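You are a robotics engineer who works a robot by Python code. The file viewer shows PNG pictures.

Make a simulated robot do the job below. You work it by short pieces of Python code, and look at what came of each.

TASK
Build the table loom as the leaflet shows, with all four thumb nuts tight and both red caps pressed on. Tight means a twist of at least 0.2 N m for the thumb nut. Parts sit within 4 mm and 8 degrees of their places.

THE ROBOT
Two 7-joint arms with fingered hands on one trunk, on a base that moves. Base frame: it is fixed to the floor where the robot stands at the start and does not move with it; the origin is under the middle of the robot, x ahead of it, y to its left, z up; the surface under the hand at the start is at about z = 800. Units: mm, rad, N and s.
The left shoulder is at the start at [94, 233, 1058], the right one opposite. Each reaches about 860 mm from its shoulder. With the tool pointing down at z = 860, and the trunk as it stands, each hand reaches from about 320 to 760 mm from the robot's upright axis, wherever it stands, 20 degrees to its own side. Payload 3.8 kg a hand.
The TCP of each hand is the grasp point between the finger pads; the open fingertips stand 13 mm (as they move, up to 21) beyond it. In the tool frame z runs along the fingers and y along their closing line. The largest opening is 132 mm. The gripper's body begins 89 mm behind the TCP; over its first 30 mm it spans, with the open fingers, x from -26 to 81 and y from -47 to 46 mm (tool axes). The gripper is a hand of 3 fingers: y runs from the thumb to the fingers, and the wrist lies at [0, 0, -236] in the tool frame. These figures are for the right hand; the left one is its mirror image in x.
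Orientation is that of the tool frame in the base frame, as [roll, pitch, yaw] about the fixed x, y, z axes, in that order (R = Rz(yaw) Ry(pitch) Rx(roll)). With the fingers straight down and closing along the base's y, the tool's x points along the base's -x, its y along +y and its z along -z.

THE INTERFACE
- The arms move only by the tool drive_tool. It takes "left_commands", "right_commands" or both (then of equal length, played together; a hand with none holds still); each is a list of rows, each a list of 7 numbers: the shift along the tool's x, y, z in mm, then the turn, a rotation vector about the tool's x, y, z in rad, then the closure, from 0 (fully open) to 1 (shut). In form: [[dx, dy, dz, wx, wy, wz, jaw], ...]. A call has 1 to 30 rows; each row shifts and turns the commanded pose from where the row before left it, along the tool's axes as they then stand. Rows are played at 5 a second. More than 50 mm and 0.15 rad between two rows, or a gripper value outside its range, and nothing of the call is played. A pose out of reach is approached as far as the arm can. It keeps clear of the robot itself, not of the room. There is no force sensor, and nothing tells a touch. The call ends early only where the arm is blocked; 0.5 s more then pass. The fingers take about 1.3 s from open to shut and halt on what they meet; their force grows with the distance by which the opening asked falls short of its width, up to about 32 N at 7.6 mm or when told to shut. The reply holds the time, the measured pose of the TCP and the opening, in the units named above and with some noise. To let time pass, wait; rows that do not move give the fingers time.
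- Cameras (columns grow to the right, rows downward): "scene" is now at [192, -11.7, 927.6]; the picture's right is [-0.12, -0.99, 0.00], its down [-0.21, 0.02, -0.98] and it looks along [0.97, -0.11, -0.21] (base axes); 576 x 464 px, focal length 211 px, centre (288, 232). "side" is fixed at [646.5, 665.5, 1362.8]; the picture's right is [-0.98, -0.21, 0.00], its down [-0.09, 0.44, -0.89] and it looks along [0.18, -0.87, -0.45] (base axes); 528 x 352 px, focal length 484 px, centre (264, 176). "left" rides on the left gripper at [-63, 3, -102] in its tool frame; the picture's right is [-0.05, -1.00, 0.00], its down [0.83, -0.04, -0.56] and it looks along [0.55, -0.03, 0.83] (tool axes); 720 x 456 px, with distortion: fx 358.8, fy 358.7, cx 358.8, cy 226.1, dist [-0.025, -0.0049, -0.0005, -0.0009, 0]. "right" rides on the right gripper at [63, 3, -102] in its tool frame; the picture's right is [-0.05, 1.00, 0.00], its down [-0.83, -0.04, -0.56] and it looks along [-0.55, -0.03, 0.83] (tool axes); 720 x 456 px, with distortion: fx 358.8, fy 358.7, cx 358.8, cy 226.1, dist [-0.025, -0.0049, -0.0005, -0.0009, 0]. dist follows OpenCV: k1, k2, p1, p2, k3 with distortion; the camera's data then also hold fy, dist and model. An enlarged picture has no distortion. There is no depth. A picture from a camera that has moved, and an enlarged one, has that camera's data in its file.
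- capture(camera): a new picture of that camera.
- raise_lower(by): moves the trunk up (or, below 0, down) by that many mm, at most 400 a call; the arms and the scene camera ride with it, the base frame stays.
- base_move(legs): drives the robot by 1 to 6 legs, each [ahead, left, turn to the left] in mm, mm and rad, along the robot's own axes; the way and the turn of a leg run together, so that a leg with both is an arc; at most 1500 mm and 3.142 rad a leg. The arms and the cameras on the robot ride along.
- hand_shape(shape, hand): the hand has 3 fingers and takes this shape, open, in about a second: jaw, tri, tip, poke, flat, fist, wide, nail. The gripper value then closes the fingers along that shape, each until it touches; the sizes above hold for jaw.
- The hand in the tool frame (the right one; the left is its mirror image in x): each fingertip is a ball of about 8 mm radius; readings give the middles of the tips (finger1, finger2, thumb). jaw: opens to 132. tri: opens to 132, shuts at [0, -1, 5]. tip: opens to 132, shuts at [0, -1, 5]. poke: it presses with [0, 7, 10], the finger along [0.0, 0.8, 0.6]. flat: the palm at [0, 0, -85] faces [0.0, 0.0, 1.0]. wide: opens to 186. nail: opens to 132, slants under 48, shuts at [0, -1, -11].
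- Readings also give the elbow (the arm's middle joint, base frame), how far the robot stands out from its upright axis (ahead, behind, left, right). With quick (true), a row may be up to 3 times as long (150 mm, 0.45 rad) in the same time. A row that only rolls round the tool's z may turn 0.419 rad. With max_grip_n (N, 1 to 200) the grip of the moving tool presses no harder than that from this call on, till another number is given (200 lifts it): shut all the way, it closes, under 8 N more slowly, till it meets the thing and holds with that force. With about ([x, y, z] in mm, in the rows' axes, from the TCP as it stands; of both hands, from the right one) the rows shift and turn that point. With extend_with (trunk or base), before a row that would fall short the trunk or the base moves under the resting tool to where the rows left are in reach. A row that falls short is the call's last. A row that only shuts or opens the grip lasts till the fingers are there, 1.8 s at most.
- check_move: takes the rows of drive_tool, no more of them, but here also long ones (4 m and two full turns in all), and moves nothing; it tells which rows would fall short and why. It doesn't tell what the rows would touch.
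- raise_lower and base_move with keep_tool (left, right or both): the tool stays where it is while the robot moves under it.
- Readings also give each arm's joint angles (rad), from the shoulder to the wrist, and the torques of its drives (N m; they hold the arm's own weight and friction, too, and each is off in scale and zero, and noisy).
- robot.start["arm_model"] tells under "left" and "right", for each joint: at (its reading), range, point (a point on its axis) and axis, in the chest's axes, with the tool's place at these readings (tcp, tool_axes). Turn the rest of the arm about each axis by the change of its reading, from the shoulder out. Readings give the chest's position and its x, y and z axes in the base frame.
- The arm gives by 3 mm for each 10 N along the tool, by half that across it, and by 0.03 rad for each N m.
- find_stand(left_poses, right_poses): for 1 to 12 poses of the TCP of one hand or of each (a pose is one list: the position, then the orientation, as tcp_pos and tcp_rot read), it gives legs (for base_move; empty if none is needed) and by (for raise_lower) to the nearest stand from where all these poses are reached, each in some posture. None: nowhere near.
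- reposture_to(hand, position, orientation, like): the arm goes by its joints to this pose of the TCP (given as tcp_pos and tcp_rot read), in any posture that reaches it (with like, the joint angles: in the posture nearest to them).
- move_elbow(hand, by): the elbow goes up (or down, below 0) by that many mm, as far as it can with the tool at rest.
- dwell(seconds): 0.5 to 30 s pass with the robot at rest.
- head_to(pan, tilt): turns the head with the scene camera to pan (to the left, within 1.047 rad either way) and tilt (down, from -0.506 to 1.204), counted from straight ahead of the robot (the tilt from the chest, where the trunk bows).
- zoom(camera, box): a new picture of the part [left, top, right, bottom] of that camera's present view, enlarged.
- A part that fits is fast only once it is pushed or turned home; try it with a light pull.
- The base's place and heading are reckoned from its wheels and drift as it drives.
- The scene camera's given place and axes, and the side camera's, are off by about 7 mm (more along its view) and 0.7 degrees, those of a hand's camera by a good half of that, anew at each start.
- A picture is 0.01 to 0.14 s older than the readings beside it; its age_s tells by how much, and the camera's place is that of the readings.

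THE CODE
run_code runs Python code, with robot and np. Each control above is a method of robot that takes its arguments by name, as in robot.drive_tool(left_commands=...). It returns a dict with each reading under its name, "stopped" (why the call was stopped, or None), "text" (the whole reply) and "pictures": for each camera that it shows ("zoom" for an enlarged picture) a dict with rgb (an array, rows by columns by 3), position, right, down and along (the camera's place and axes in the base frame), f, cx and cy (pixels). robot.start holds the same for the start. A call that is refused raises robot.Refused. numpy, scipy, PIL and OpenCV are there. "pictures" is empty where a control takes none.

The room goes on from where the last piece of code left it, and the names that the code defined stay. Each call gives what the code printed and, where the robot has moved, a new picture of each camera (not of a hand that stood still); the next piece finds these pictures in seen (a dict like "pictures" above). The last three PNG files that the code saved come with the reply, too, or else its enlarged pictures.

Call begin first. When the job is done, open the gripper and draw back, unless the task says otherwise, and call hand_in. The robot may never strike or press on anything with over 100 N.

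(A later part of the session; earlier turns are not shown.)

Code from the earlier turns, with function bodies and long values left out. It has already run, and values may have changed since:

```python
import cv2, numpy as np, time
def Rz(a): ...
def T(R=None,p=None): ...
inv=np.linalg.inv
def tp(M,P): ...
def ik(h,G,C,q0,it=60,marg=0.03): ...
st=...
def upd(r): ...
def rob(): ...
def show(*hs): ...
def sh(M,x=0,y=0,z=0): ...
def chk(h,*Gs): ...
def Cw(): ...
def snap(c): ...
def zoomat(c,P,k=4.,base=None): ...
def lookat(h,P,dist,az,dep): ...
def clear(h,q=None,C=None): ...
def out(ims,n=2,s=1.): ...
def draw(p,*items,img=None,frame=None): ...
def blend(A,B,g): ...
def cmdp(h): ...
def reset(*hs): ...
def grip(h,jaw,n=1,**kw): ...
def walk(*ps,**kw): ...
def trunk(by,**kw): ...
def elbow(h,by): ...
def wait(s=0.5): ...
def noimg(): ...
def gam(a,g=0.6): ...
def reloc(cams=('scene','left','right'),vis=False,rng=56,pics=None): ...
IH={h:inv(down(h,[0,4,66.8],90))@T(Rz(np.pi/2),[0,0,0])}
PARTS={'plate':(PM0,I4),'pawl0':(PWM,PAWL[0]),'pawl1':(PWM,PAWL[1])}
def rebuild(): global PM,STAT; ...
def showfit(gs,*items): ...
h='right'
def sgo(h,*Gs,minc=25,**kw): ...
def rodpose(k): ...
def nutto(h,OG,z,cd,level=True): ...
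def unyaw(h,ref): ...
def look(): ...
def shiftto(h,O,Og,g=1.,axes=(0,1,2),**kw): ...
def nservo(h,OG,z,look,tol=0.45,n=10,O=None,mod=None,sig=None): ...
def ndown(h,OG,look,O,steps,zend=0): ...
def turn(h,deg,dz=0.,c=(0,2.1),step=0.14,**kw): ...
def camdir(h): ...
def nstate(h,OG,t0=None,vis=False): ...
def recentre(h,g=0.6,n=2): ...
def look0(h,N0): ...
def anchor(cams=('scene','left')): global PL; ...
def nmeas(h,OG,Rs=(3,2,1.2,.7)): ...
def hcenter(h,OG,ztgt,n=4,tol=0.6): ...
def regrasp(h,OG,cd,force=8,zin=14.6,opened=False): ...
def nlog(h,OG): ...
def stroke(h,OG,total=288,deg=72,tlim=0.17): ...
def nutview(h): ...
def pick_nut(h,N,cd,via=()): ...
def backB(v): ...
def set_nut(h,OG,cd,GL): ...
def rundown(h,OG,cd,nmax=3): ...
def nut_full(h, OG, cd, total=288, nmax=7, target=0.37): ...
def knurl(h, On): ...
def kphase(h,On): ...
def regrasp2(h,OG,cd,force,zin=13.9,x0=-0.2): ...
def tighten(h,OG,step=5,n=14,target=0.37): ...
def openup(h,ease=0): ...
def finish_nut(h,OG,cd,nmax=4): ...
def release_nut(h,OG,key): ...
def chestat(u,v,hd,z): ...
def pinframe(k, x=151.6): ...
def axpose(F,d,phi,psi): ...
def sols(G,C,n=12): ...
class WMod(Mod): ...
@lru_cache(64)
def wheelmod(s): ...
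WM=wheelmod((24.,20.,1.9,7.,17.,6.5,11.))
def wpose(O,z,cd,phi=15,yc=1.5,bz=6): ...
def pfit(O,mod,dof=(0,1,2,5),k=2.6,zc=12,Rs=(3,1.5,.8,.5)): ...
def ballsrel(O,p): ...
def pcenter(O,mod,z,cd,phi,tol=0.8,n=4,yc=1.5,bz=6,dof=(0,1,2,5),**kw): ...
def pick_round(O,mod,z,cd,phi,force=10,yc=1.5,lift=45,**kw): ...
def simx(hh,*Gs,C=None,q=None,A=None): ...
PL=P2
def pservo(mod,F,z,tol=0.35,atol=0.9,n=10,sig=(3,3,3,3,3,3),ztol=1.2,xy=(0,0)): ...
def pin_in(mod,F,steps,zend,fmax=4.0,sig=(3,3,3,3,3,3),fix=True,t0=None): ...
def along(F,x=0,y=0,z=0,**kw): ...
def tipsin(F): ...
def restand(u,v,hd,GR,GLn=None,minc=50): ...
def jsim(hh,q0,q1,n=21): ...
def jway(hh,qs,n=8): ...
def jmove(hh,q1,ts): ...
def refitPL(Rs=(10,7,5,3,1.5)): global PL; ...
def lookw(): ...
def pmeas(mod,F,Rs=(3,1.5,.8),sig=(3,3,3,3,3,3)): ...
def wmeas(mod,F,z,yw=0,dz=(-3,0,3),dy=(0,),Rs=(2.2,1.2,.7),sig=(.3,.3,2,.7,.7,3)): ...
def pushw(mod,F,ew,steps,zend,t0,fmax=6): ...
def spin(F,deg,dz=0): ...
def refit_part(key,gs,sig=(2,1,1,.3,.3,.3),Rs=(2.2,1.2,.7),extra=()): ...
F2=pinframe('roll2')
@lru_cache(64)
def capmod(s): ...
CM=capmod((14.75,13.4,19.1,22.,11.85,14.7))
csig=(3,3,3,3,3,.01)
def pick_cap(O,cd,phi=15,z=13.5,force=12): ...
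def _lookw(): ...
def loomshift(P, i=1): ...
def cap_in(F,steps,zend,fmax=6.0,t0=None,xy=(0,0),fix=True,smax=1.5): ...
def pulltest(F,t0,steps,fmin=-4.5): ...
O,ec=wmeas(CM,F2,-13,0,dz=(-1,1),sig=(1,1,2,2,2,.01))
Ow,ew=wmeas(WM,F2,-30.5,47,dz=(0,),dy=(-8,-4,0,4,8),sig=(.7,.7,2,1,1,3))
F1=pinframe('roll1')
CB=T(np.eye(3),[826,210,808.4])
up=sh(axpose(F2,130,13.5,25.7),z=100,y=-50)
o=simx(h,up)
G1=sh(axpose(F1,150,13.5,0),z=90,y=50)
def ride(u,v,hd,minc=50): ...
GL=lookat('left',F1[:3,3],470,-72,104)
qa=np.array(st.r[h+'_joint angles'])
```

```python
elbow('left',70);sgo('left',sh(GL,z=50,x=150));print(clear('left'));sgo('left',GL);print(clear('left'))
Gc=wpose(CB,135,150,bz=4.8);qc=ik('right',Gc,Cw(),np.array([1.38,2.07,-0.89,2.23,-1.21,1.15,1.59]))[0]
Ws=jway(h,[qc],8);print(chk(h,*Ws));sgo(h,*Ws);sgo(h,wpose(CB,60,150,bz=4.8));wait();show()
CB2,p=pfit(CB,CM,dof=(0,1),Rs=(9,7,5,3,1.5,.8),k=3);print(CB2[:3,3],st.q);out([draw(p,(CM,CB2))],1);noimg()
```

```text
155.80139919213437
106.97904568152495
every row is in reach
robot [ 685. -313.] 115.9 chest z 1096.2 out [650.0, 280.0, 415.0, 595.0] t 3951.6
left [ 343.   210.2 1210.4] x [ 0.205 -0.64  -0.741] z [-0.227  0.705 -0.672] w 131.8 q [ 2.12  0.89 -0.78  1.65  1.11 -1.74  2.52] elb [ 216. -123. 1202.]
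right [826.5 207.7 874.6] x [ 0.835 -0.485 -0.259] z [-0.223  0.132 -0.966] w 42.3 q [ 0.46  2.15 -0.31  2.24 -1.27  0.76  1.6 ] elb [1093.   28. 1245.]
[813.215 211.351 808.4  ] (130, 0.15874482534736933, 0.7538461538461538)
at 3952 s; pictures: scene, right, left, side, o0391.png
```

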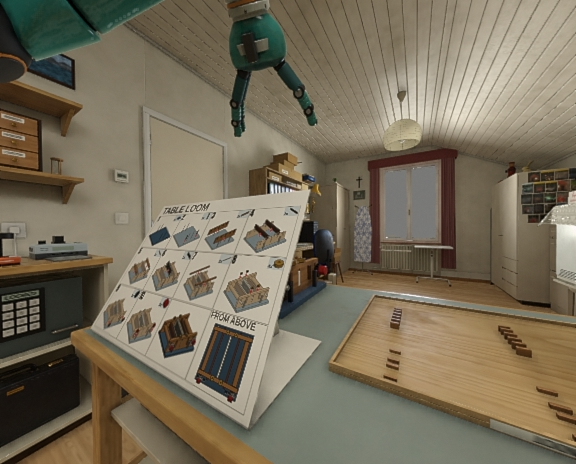

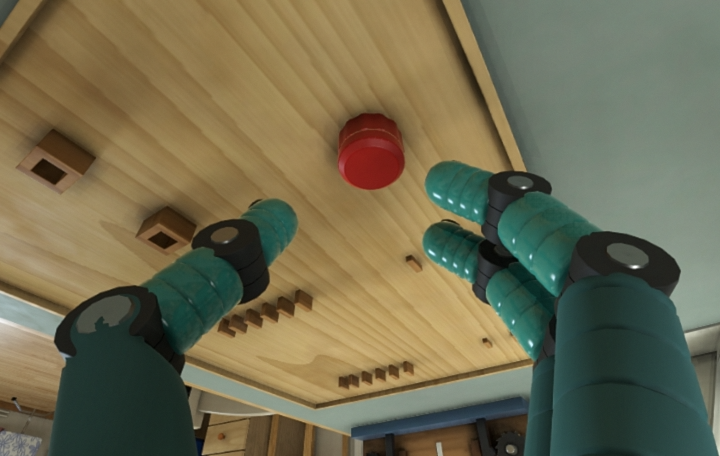

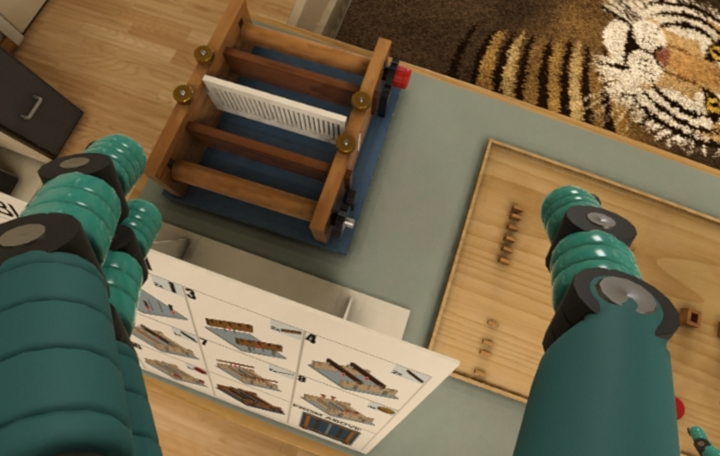

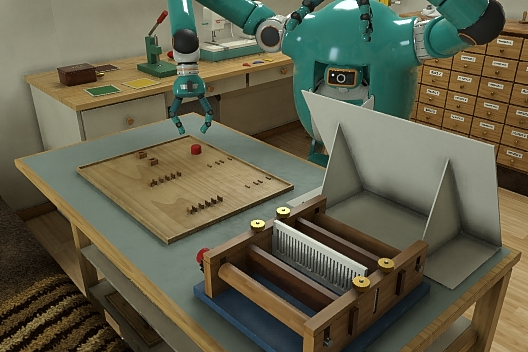

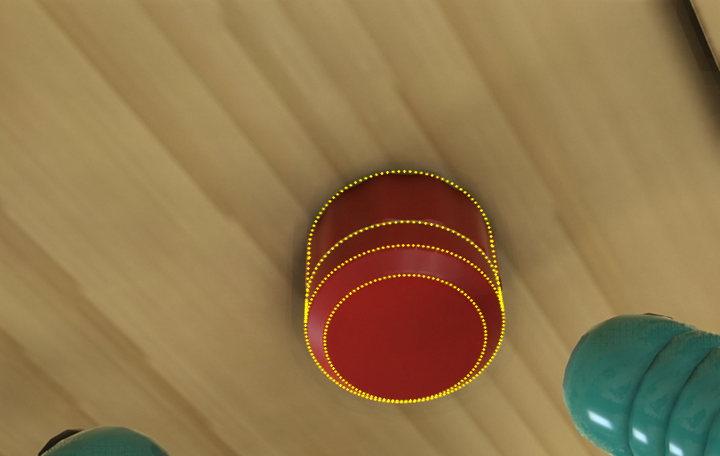

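```python
CB=CB2;sgo(h,wpose(CB,45,150,bz=4.8,yc=2.2));ims=pick_cap(CB,150);out(ims[:2],2);noimg()
```

```text
off [-0.05 -1.05 -9.33] part z 808.4 n=127 med=0.11 in=0.94
  off [ 0.35 -0.1  -0.28] part z 808.4 n=128 med=0.11 in=0.82
  off [  0.38  -0.18 -13.78] part z 808.4 n=127 med=0.11 in=0.83
  off [-1.13 -0.35  0.4 ] part z 808.4 n=121 med=0.16 in=0.79
  off [-1.09 -0.36 -6.01] part z 808.4 n=123 med=0.16 in=0.79
  off [ 1.32  0.11 -0.22] part z 808.4 n=121 med=0.10 in=0.84
  off [ 1.28  0.04 -2.72] part z 808.4 n=121 med=0.09 in=0.85
  off [-0.52  0.86 -1.38] part z 808.4 n=121 med=0.16 in=0.79
  off [ 0.29 -0.01  0.51] part z 808.4 n=119 med=0.11 in=0.86
force [-0.1  1.9 -0.5] [[ -3.7 -28.4   9.3]
 [-23.8 -18.4  15.7]
 [ 15.5  28.1  14.2]]
moved [0.1 0.  0.  0.  0.  0. ] (95, 0.1950895595219169, 0.7894736842105263) [[  1.5 -20.3  10. ]
 [-19.4  -8.4  15.8]
 [  9.9  18.2  13.6]]
in hand [ 0.4  0.3  0.8  2.2  0.8 -0. ] [ 3.7  1.5 16.4] [-0.23   0.029 -0.973] (96, 0.08043125599279188, 0.8854166666666666)
at 3971 s; pictures: scene, right, side, o0393.png
```

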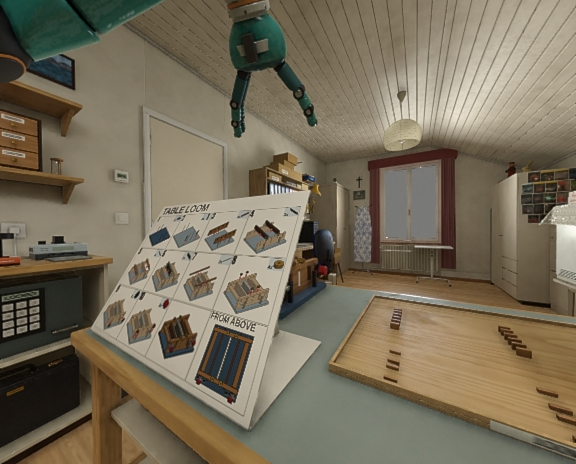

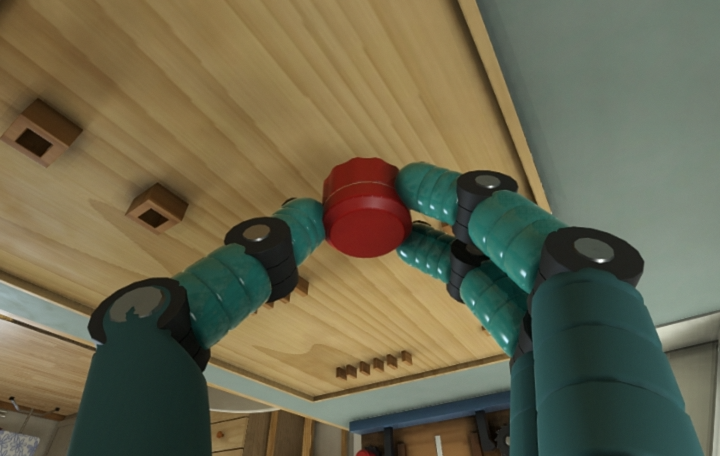

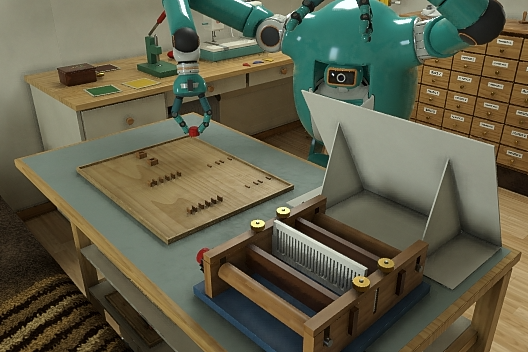

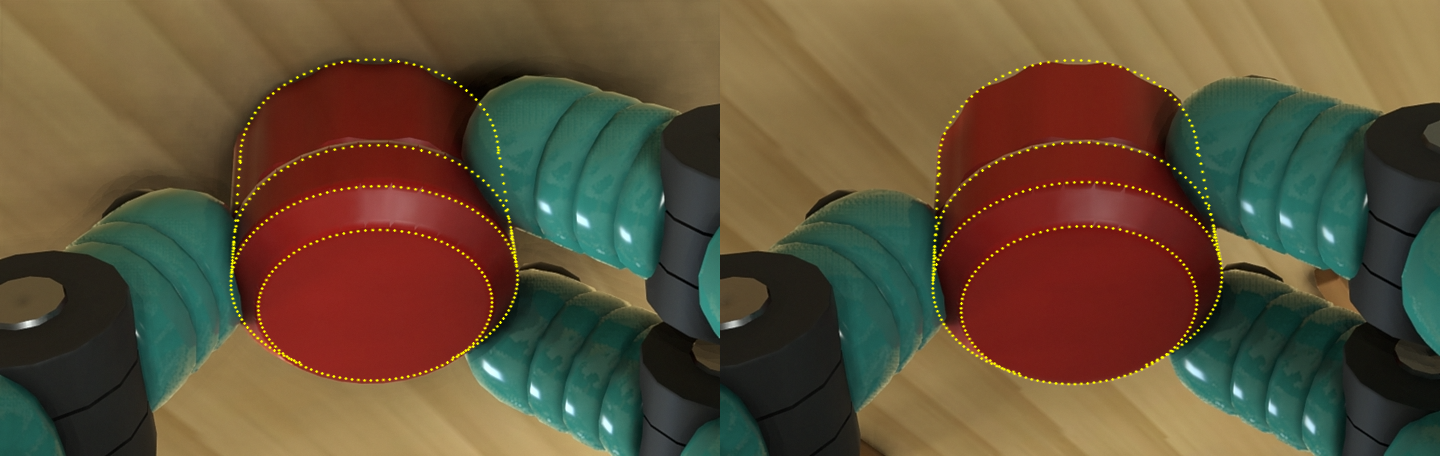

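```python
sgo(h,sh(cmdp(h),z=90));G1=sh(axpose(F1,170,13.5,0),z=110,y=60)
qa=ik('right',G1,Cw(),np.array([1.7,1.3,-1.75,1.4,0.55,0.7,2.6]))[0];print(qa.round(2),jsim(h,st.r[h+'_joint angles'],qa).min(0).round(0))
Ws=jway(h,[qa],10);path=[sh(axpose(F1,110,13.5,0),z=30,y=25),sh(axpose(F1,65,13.5,0),z=3,y=5)];print(chk(h,*Ws,*path))
sgo(h,*Ws);show();print(chk(h,*path,axpose(F1,3,13.5,0)));simx(h,*path);sgo(h,*path);wait();show()
st.D={};refitPL();F1=pinframe('roll1');st.cams=('left','scene')
O,e=pmeas(CM,F1,Rs=(5,3,2,1.2,.7),sig=csig);print(e.round(2),st.q,st.qs,IH[h][:3,3].round(2),IH[h][:3,2].round(3),st.sd[:5]);showfit(st.gs,(CM,O));noimg()
```

```text
[ 1.92  1.2  -1.8   1.35  0.43  0.66  2.76] [499. 213. 971. 145. 911. 216.]
every row is in reach
robot [ 685. -313.] 115.9 chest z 1097.5 out [724.0, 280.0, 416.0, 520.0] t 3978.0
left [ 343.   210.2 1210.3] x [ 0.205 -0.64  -0.741] z [-0.227  0.705 -0.672] w 131.8 q [ 2.11  0.89 -0.78  1.65  1.11 -1.74  2.52] elb [ 216. -123. 1202.]
right [494.6 355.1 976.2] x [-0.234 -0.007  0.972] z [-0.971 -0.047 -0.234] w 22.3 q [ 1.71  1.19 -1.44  1.33  0.05  0.64  3.03] elb [ 946.  178. 1105.]
every row is in reach
   err 0.0 clr 93 [ 1.57  1.02 -1.38  1.34  0.07  0.47  2.87] elb [ 909.  182. 1047.] low 885
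   err 0.1 clr 43 [ 1.55  0.89 -1.37  1.29  0.07  0.39  2.83] elb [ 874.  180. 1023.] low 858
robot [ 685. -313.] 115.9 chest z 1098.3 out [711.0, 280.0, 416.0, 459.0] t 3980.1
left [ 343.   210.2 1210.3] x [ 0.205 -0.64  -0.741] z [-0.227  0.705 -0.672] w 131.8 q [ 2.11  0.89 -0.78  1.65  1.11 -1.74  2.52] elb [ 216. -123. 1202.]
right [393.1 293.1 867.8] x [-0.231 -0.008  0.973] z [-0.972 -0.041 -0.231] w 22.3 q [ 1.61  0.9  -1.49  1.3   0.3   0.4   2.66] elb [ 872.  186. 1040.]
PL [-5.82  1.4   0.1   0.    0.    0.15] (1988, 0.4131349973329867, 0.3963782696177062)
[ 2.72 -0.04 51.38  0.56  2.74 30.09] (236, 0.17335557576100288, 0.6991525423728814) (2855, 0.32870289781395495, 0.47285464098073554) [ 3.14  1.77 16.93] [-0.185  0.011 -0.983] [0.191 0.151 0.077 0.338 0.315]
at 3981 s; pictures: scene, right, side, o0395.png
```

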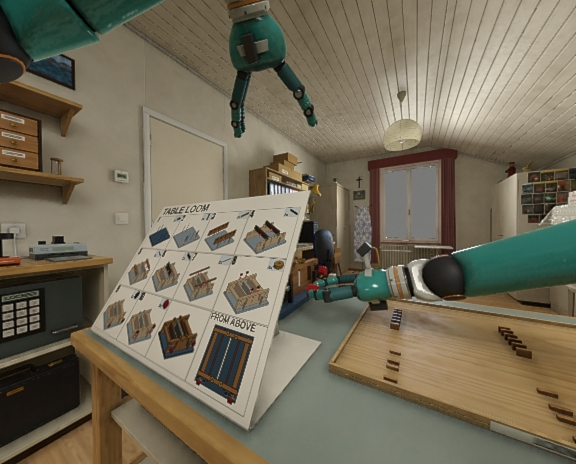

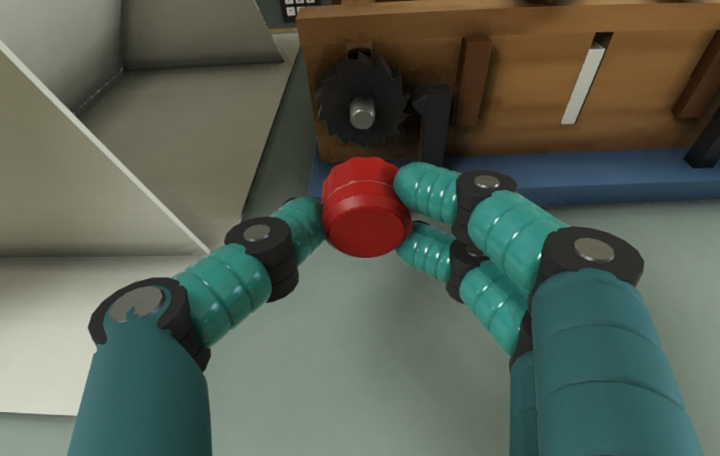

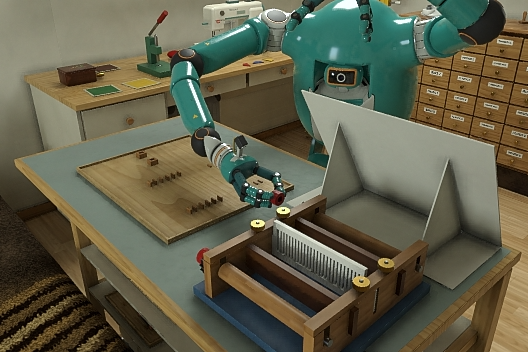

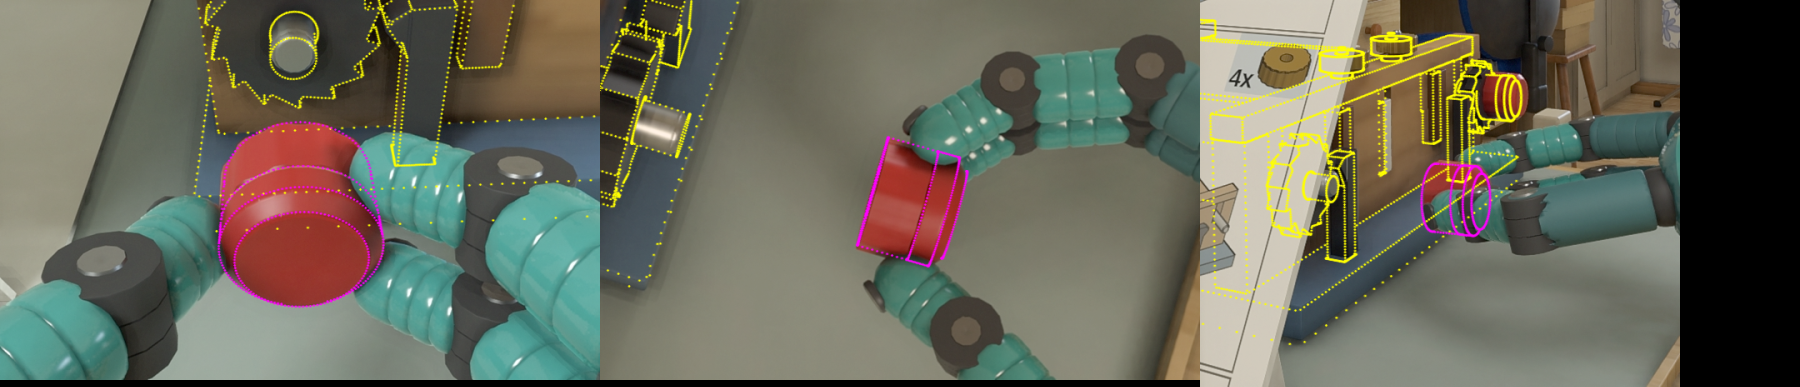

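```python
O,e,ok=pservo(CM,F1,22,tol=1.2,n=3,sig=csig,atol=1.2);print(st.sd[:5]);showfit(st.gs,(CM,O))
O,e,ok=pservo(CM,F1,8,tol=0.8,n=3,sig=csig,atol=1.4);O,e,ok=pservo(CM,F1,2.8,tol=0.4,n=9,sig=csig,atol=1.5);st.s0=None
if ok: O,e=cap_in(F1,[1.8,1.8,1.8,1.8,1.8,1.8],-13.5)
showfit(st.gs,(CM,O));noimg()
```

```text
e [ 3.07  0.02 51.39  0.26  3.27 30.08] in=0.74/0.48
  e [-2.46 -3.23 22.4   0.32  0.04 29.9 ] in=0.77/0.49
  e [-0.11 -0.17 22.5   0.32 -0.04 29.82] in=0.77/0.49
[0.146 0.128 0.064 0.299 0.285]
  e [-0.18 -0.1  22.37  0.33 -0.07 29.75] in=0.76/0.49
  e [ 0.63  0.78  8.87  0.08  0.13 29.7 ] in=0.73/0.49
  e [ 0.61 -0.02  8.21  0.04  0.14 29.58] in=0.74/0.50
  e [ 0.55 -0.03  8.27 -0.07  0.14 29.44] in=0.75/0.51
  e [ 0.52  0.73  2.77  0.09 -0.01 29.31] in=0.79/0.49
  e [-0.58 -0.4   2.37  0.06 -0.37 29.23] in=0.76/0.49
  e [ 0.46 -0.37  2.38 -0.02 -0.11 29.19] in=0.75/0.50
  e [ 0.24 -0.39  2.3   0.2  -0.12 29.17] in=0.75/0.50
  e [-0.81 -0.38  2.32  0.06 -0.2  29.11] in=0.72/0.49
  e [-0.73 -0.36  2.29  0.16 -0.4  29.07] in=0.73/0.50
  e [-0.8  -0.35  2.26  0.32 -0.61 29.01] in=0.69/0.49
  e [-0.37  0.58  2.    0.31 -0.66 29.07] in=0.75/0.49
at 3995 s; pictures: scene, right, side, o0397.png, o0398.png
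```

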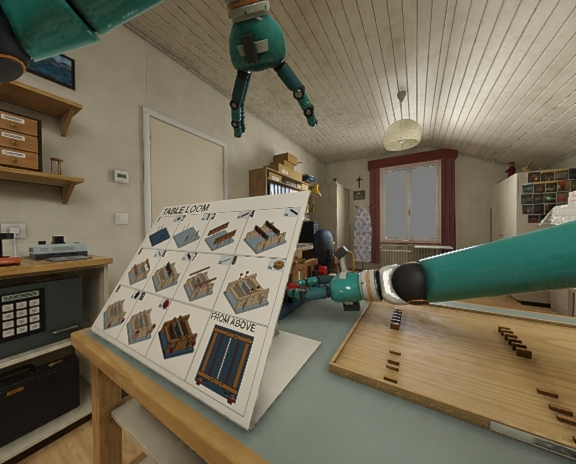

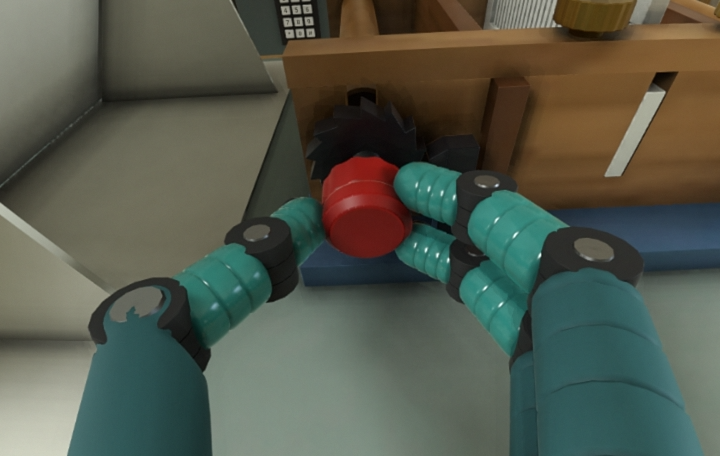

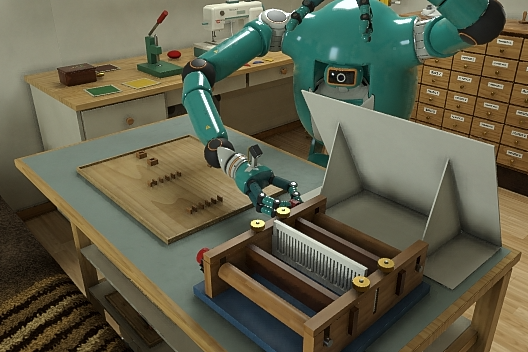

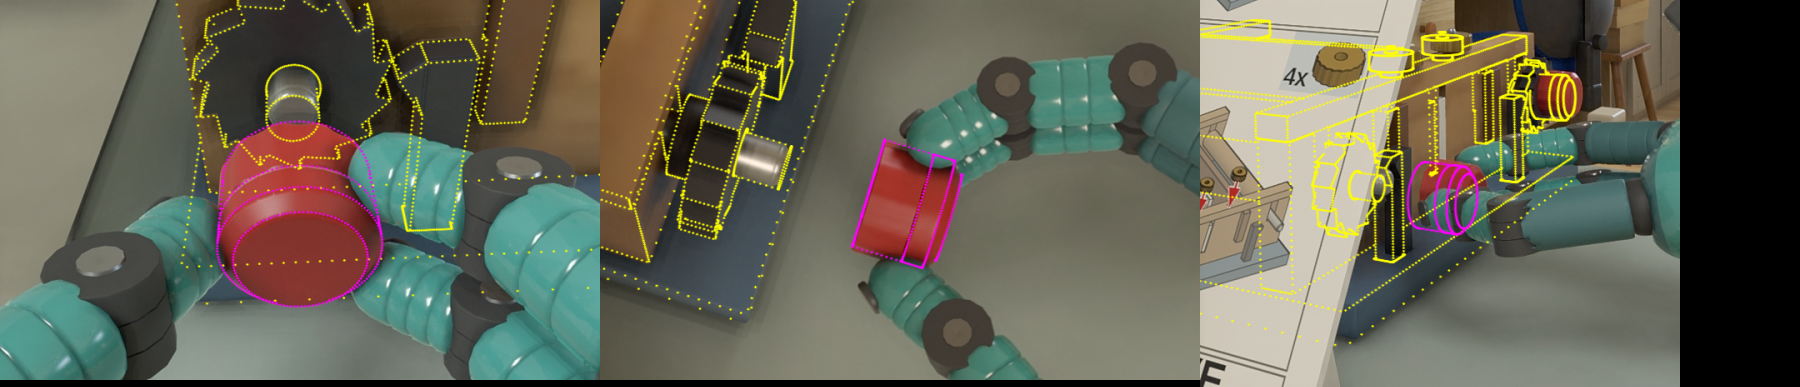

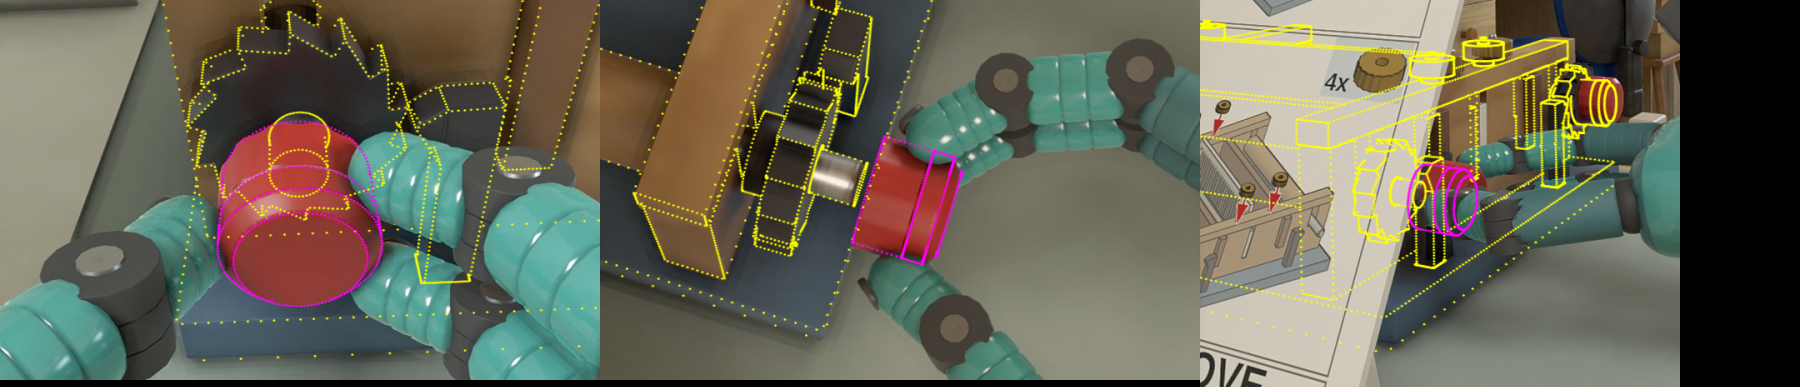

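```python
st.cams=('left',);O,e,ok=pservo(CM,F1,2.2,tol=0.65,n=4,sig=csig,atol=1.5);st.s0=None
O,e=cap_in(F1,[1.6,1.6,1.8,1.8,1.8,1.8],-13.5,fmax=4);showfit(st.gs,(CM,O));noimg()
```

```text
e [-0.52  0.73  1.93  0.47 -0.58 29.15] in=0.73/0.52
  e [ 0.42 -0.12  1.3   0.41 -0.68 29.05] in=0.74/0.53
  e [ 1.12  0.13 -0.2   0.11 -0.07] IH [ 3.1  1.6 17.1] F [-0.1 -0.2 -0.1] loom [-0.  0.  0.] in=0.75
  e [-0.16 -0.7  -2.29  0.24 -0.12] IH [ 3.1  1.5 17.1] F [-0.2  0.1  0.1] loom [0.  0.  0.1] in=0.77
  e [ 0.05  0.07 -3.15  1.68  0.61] IH [ 3.2  1.4 16.9] F [ 0.3 -0.4  0.4] loom [-0.   0.1  0.1] in=0.69
  e [ 0.4  -0.34 -4.76  1.94 -0.08] IH [ 3.3  1.3 16.9] F [1.4 1.6 1.9] loom [0.1 0.  0. ] in=0.75
  e [ 0.45 -0.15 -6.94  2.13 -0.16] IH [ 3.2  1.3 17. ] F [0.6 0.2 0.8] loom [0.1 0.  0.1] in=0.71
  e [ 0.33 -0.11 -8.51  1.77 -0.69] IH [ 3.5  1.4 16.7] F [2.3 0.3 1.6] loom [0.  0.1 0.1] in=0.78
at 4026 s; pictures: scene, right, side, o0400.png
```

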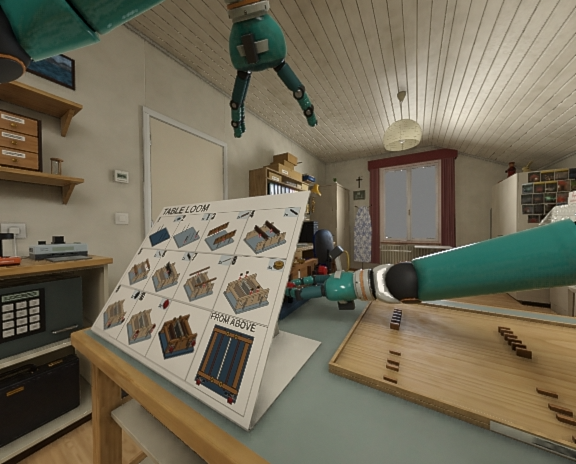

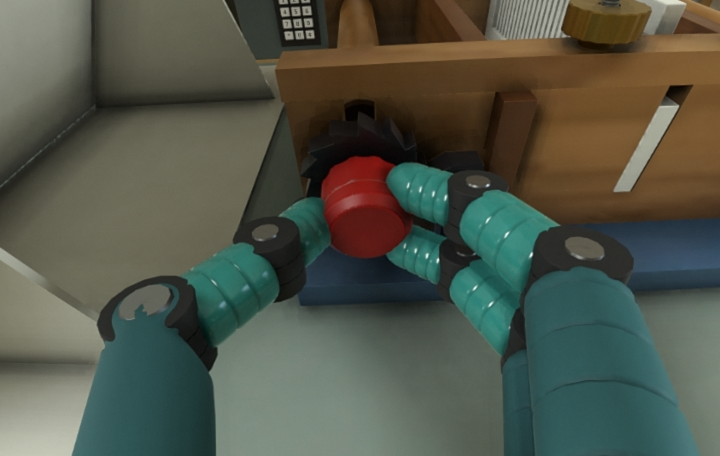

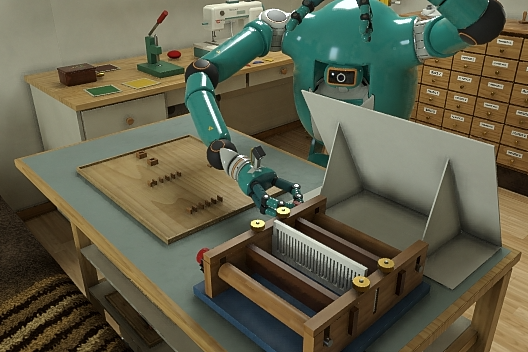

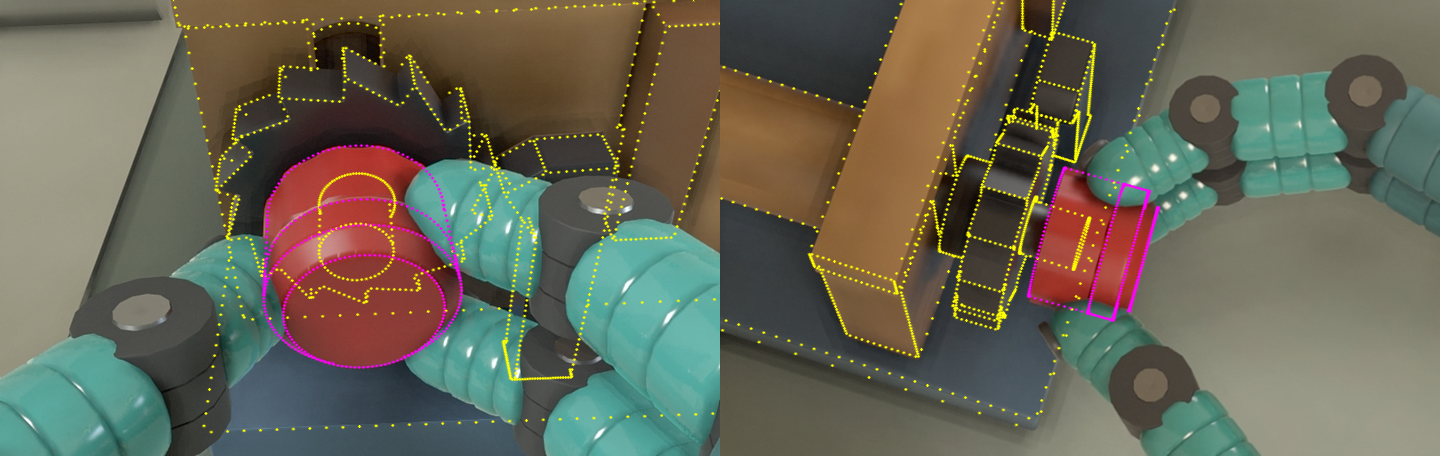

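```python
O,e=cap_in(F1,[1.5]*9,-15.5,t0=st.t0,fmax=7,smax=1.0);showfit(st.gs,(CM,O));print('pull')
O,e=pulltest(F1,st.t0,[2.5,1.5,1.5,1.5,1.5,1.5,1.5]);showfit(st.gs,(CM,O));noimg()
```

```text
e [  0.2    0.71 -10.21   2.95  -0.13] IH [ 3.3  1.  16.8] F [1.1 0.  1.9] loom [0.3 0.2 0.1] in=0.75
  e [  0.36   0.33 -11.47   2.44  -0.41] IH [ 3.3  1.1 16.8] F [0.8 0.5 1.2] loom [0.2 0.2 0. ] in=0.70
  e [ -0.11   0.65 -13.63   1.77   0.21] IH [ 3.   0.8 17.2] F [0.5 0.5 1.8] loom [0.4 0.3 0.1] in=0.67
  e [  0.47   0.21 -13.24   1.04  -0.17] IH [ 3.1  1.  16.6] F [1.1 0.9 5.1] loom [ 0.3  0.3 -0.1] in=0.72
  e [  0.46   0.21 -13.25   1.68  -0.26] IH [ 3.   0.8 16.7] F [1.1 1.3 7.3] loom [ 0.7 -1.1 -0.1] in=0.72
  stop
pull
  e [  0.4    0.47 -13.27   1.87  -0.23] IH [ 2.9  1.1 17.1] F [0.3 0.1 3.2] loom [ 1.1  1.  -0.9] lag [-0.2 -2.1  0.1] in=0.73
  e [  0.43   0.49 -13.1    2.09  -0.19] IH [ 3.3  1.  17.5] F [2.8 1.4 0.1] loom [ 0.9  0.9 -0.8] lag [-0.5 -2.2 -0.8] in=0.74
  e [  0.54   0.31 -11.73   2.    -0.14] IH [ 3.4  1.2 17.5] F [ 2.7  0.3 -1.4] loom [ 0.8  0.9 -0.6] lag [-0.6 -0.9  0.9] in=0.66
  e [  0.69   0.28 -11.55   1.59  -0.34] IH [ 3.5  1.4 17.7] F [ 2.5  0.  -3.7] loom [ 0.5 -0.1  1.1] lag [-0.6 -1.8 -1.5] in=0.67
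  e [  0.47   0.42 -11.55   1.74  -0.11] IH [ 3.4  1.4 18.1] F [ 2.2  0.2 -5.5] loom [ 0.6 -0.2  1.1] lag [-0.5 -1.7 -2.5] in=0.65
at 4075 s; pictures: scene, side, o0402.png, o0403.png
```

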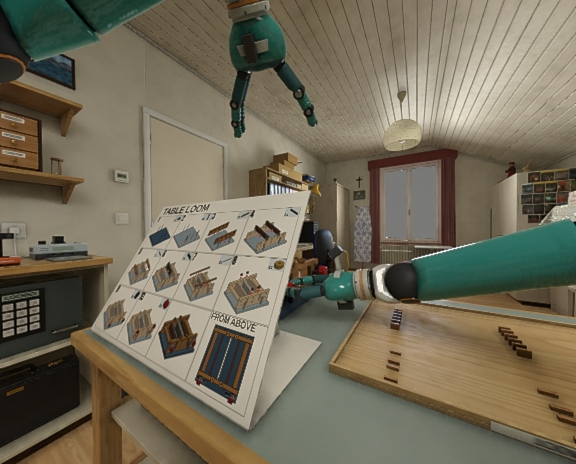

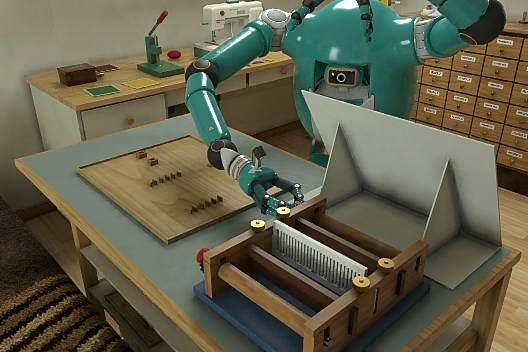

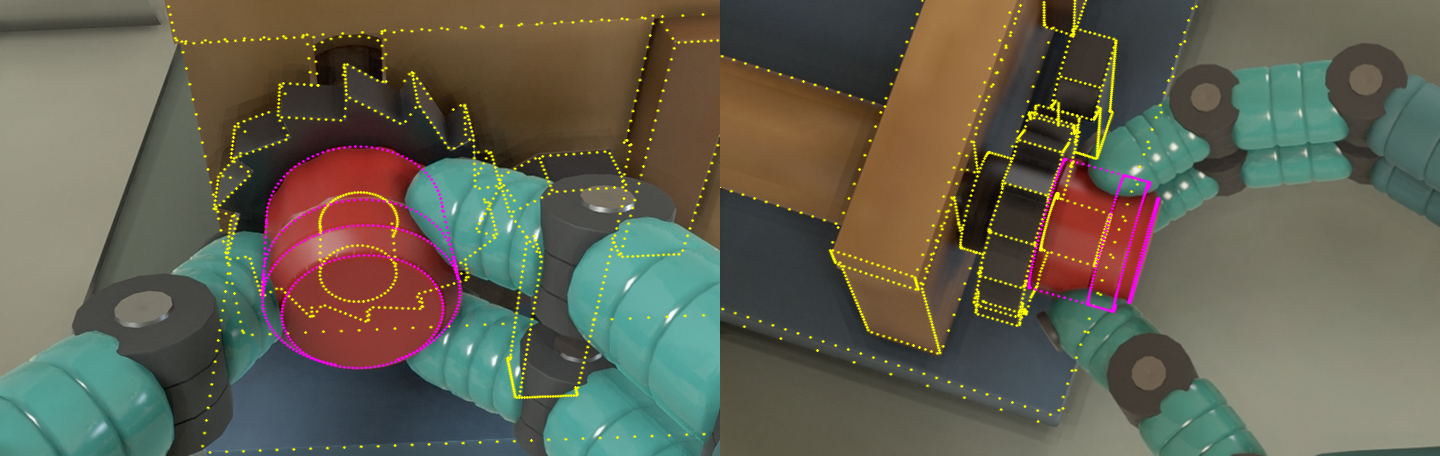

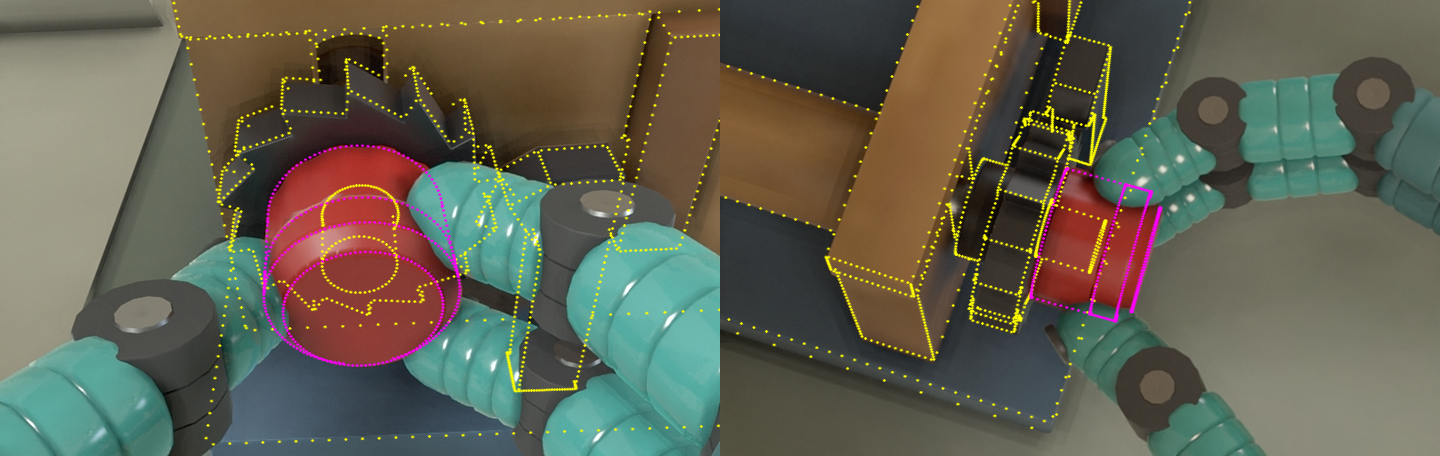

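```python
def rollview(y=-118):
    s0=snap('left');return [zoomat('left',tp(PL,[-112,y,50]),6,s0),zoomat('left',tp(PL,[128,y,50]),6,s0)]
va=rollview();along(F1,z=-4,step=2);O,e=cap_in(F1,[1.5,1.5,1.5,1.5,1.5],-16,t0=st.t0,fmax=5.5,smax=2);vb=rollview()
out([gam(x.rgb,.55) for x in va+vb],2);noimg()
```

```text
e [  0.81   0.04 -11.86   1.37  -0.43] IH [ 3.7  1.2 16.8] F [4.  2.9 4.3] loom [ 0.2 -1.2  0.2] in=0.67
  e [  0.46   0.35 -12.65   1.99  -0.13] IH [ 3.4  0.9 17.1] F [4.1 2.7 4.6] loom [ 0.2 -1.2  0.2] in=0.72
  e [  0.44   0.33 -13.36   1.88  -0.19] IH [ 3.4  0.8 16.8] F [2.7 3.3 5.7] loom [ 0.4 -1.1 -0. ] in=0.73
  stop
at 4089 s; pictures: scene, right, side, o0405.png
```

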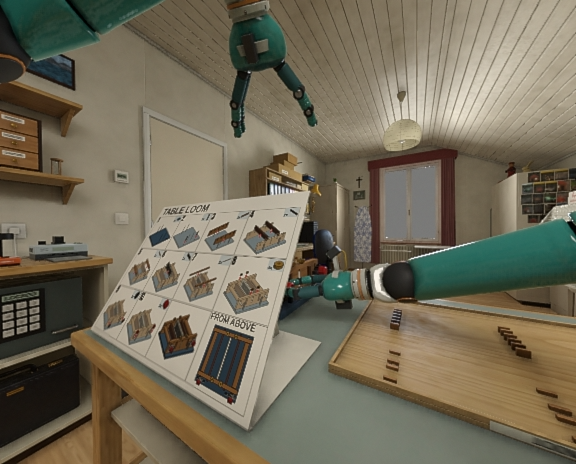

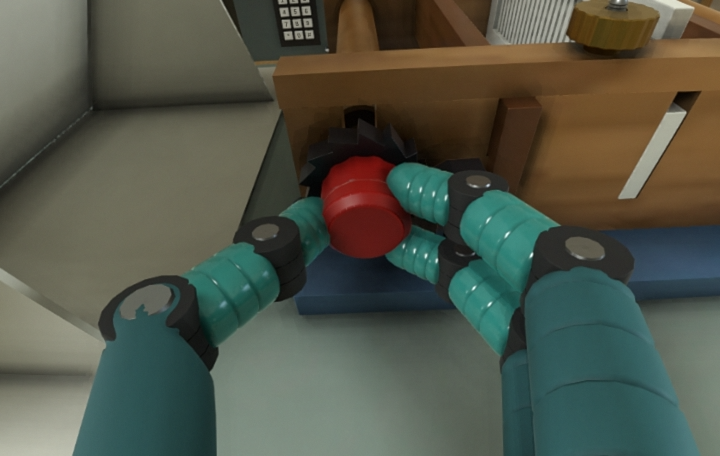

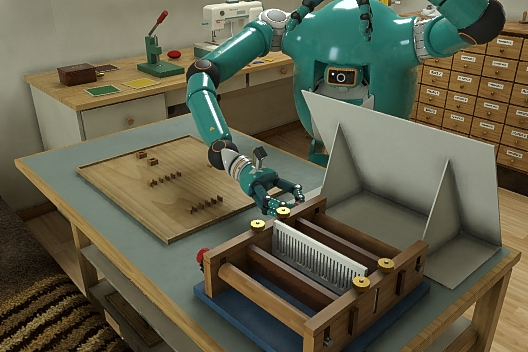

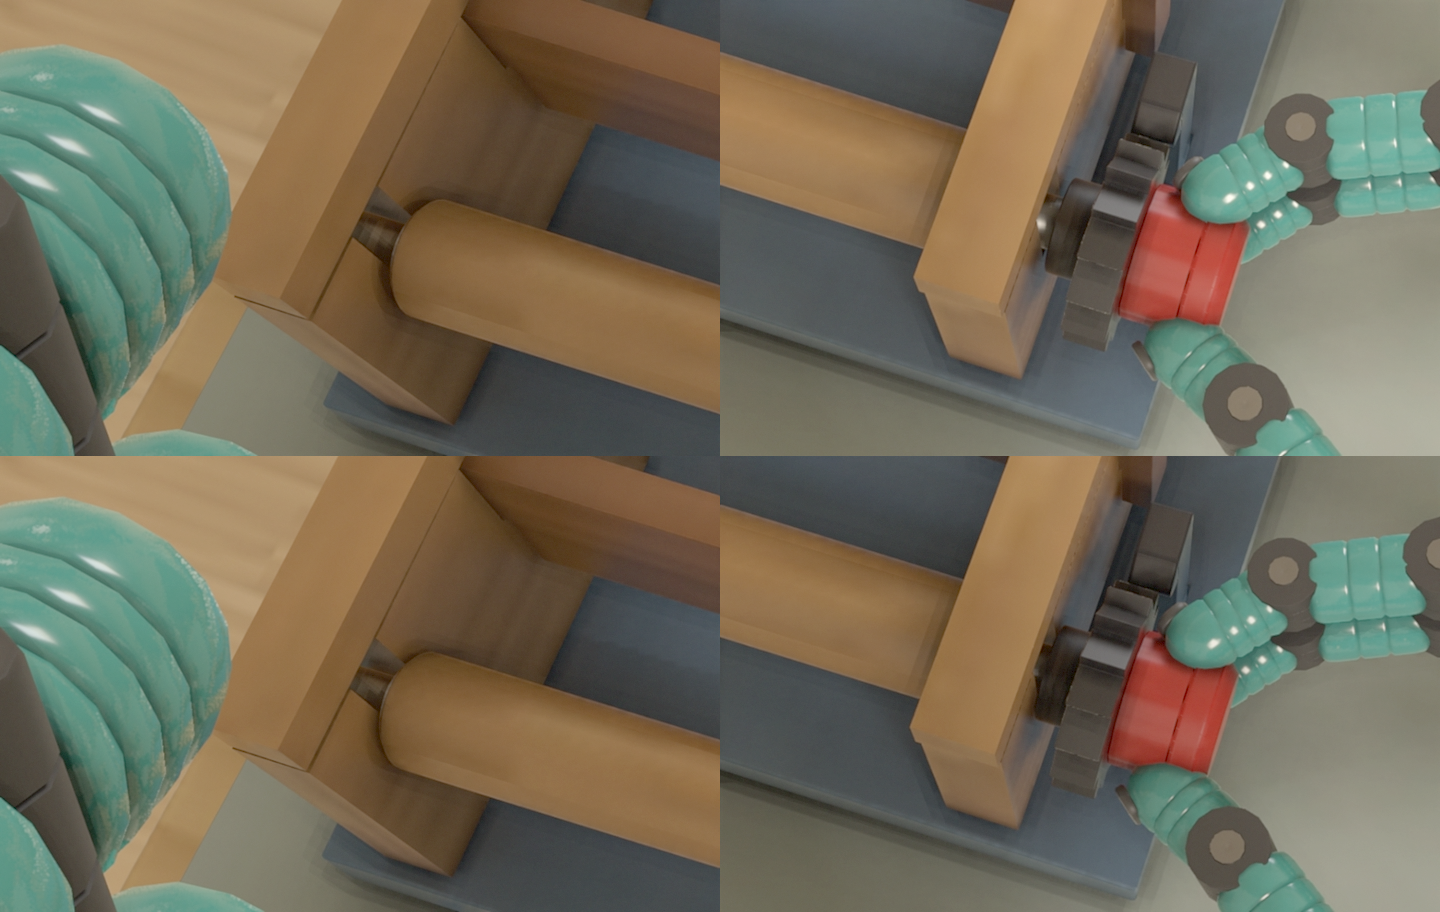

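```python
along(F1,z=2.5,step=2);grip(h,0.68);wait();reset(h);along(F1,z=34);wait()
O,ec=wmeas(CM,F1,-13,0,dz=(-1,1),sig=(1,1,2,2,2,.01));print(ec.round(2),(inv(PL)@O)[:3,3].round(2),st.q)
Ow,ew=wmeas(WM,F1,-30,2,dz=(0,),dy=(-8,-4,0,4,8),sig=(.7,.7,2,1,1,3));print(ew.round(2),(inv(PL)@Ow)[:3,3].round(2),st.q)
PARTS['wheel1']=(WM,inv(PL)@Ow);PARTS['cap1']=(CM,inv(PL)@O);rebuild();showfit(st.gs)
sgo(h,sh(axpose(F1,130,13.5,0),z=60,y=50));noimg()
```

```text
[  0.68  -0.43 -12.75  -0.54   0.04  -0.  ] [ 137.78 -116.62   46.65] (204, 0.17334175625940698, 0.7254901960784313)
[ -0.06  -0.44 -30.32  -0.1   -0.43   1.83] [ 120.22 -116.76   45.9 ] (125, 0.12231788190739415, 0.864)
at 4094 s; pictures: scene, right, side, o0407.png
```

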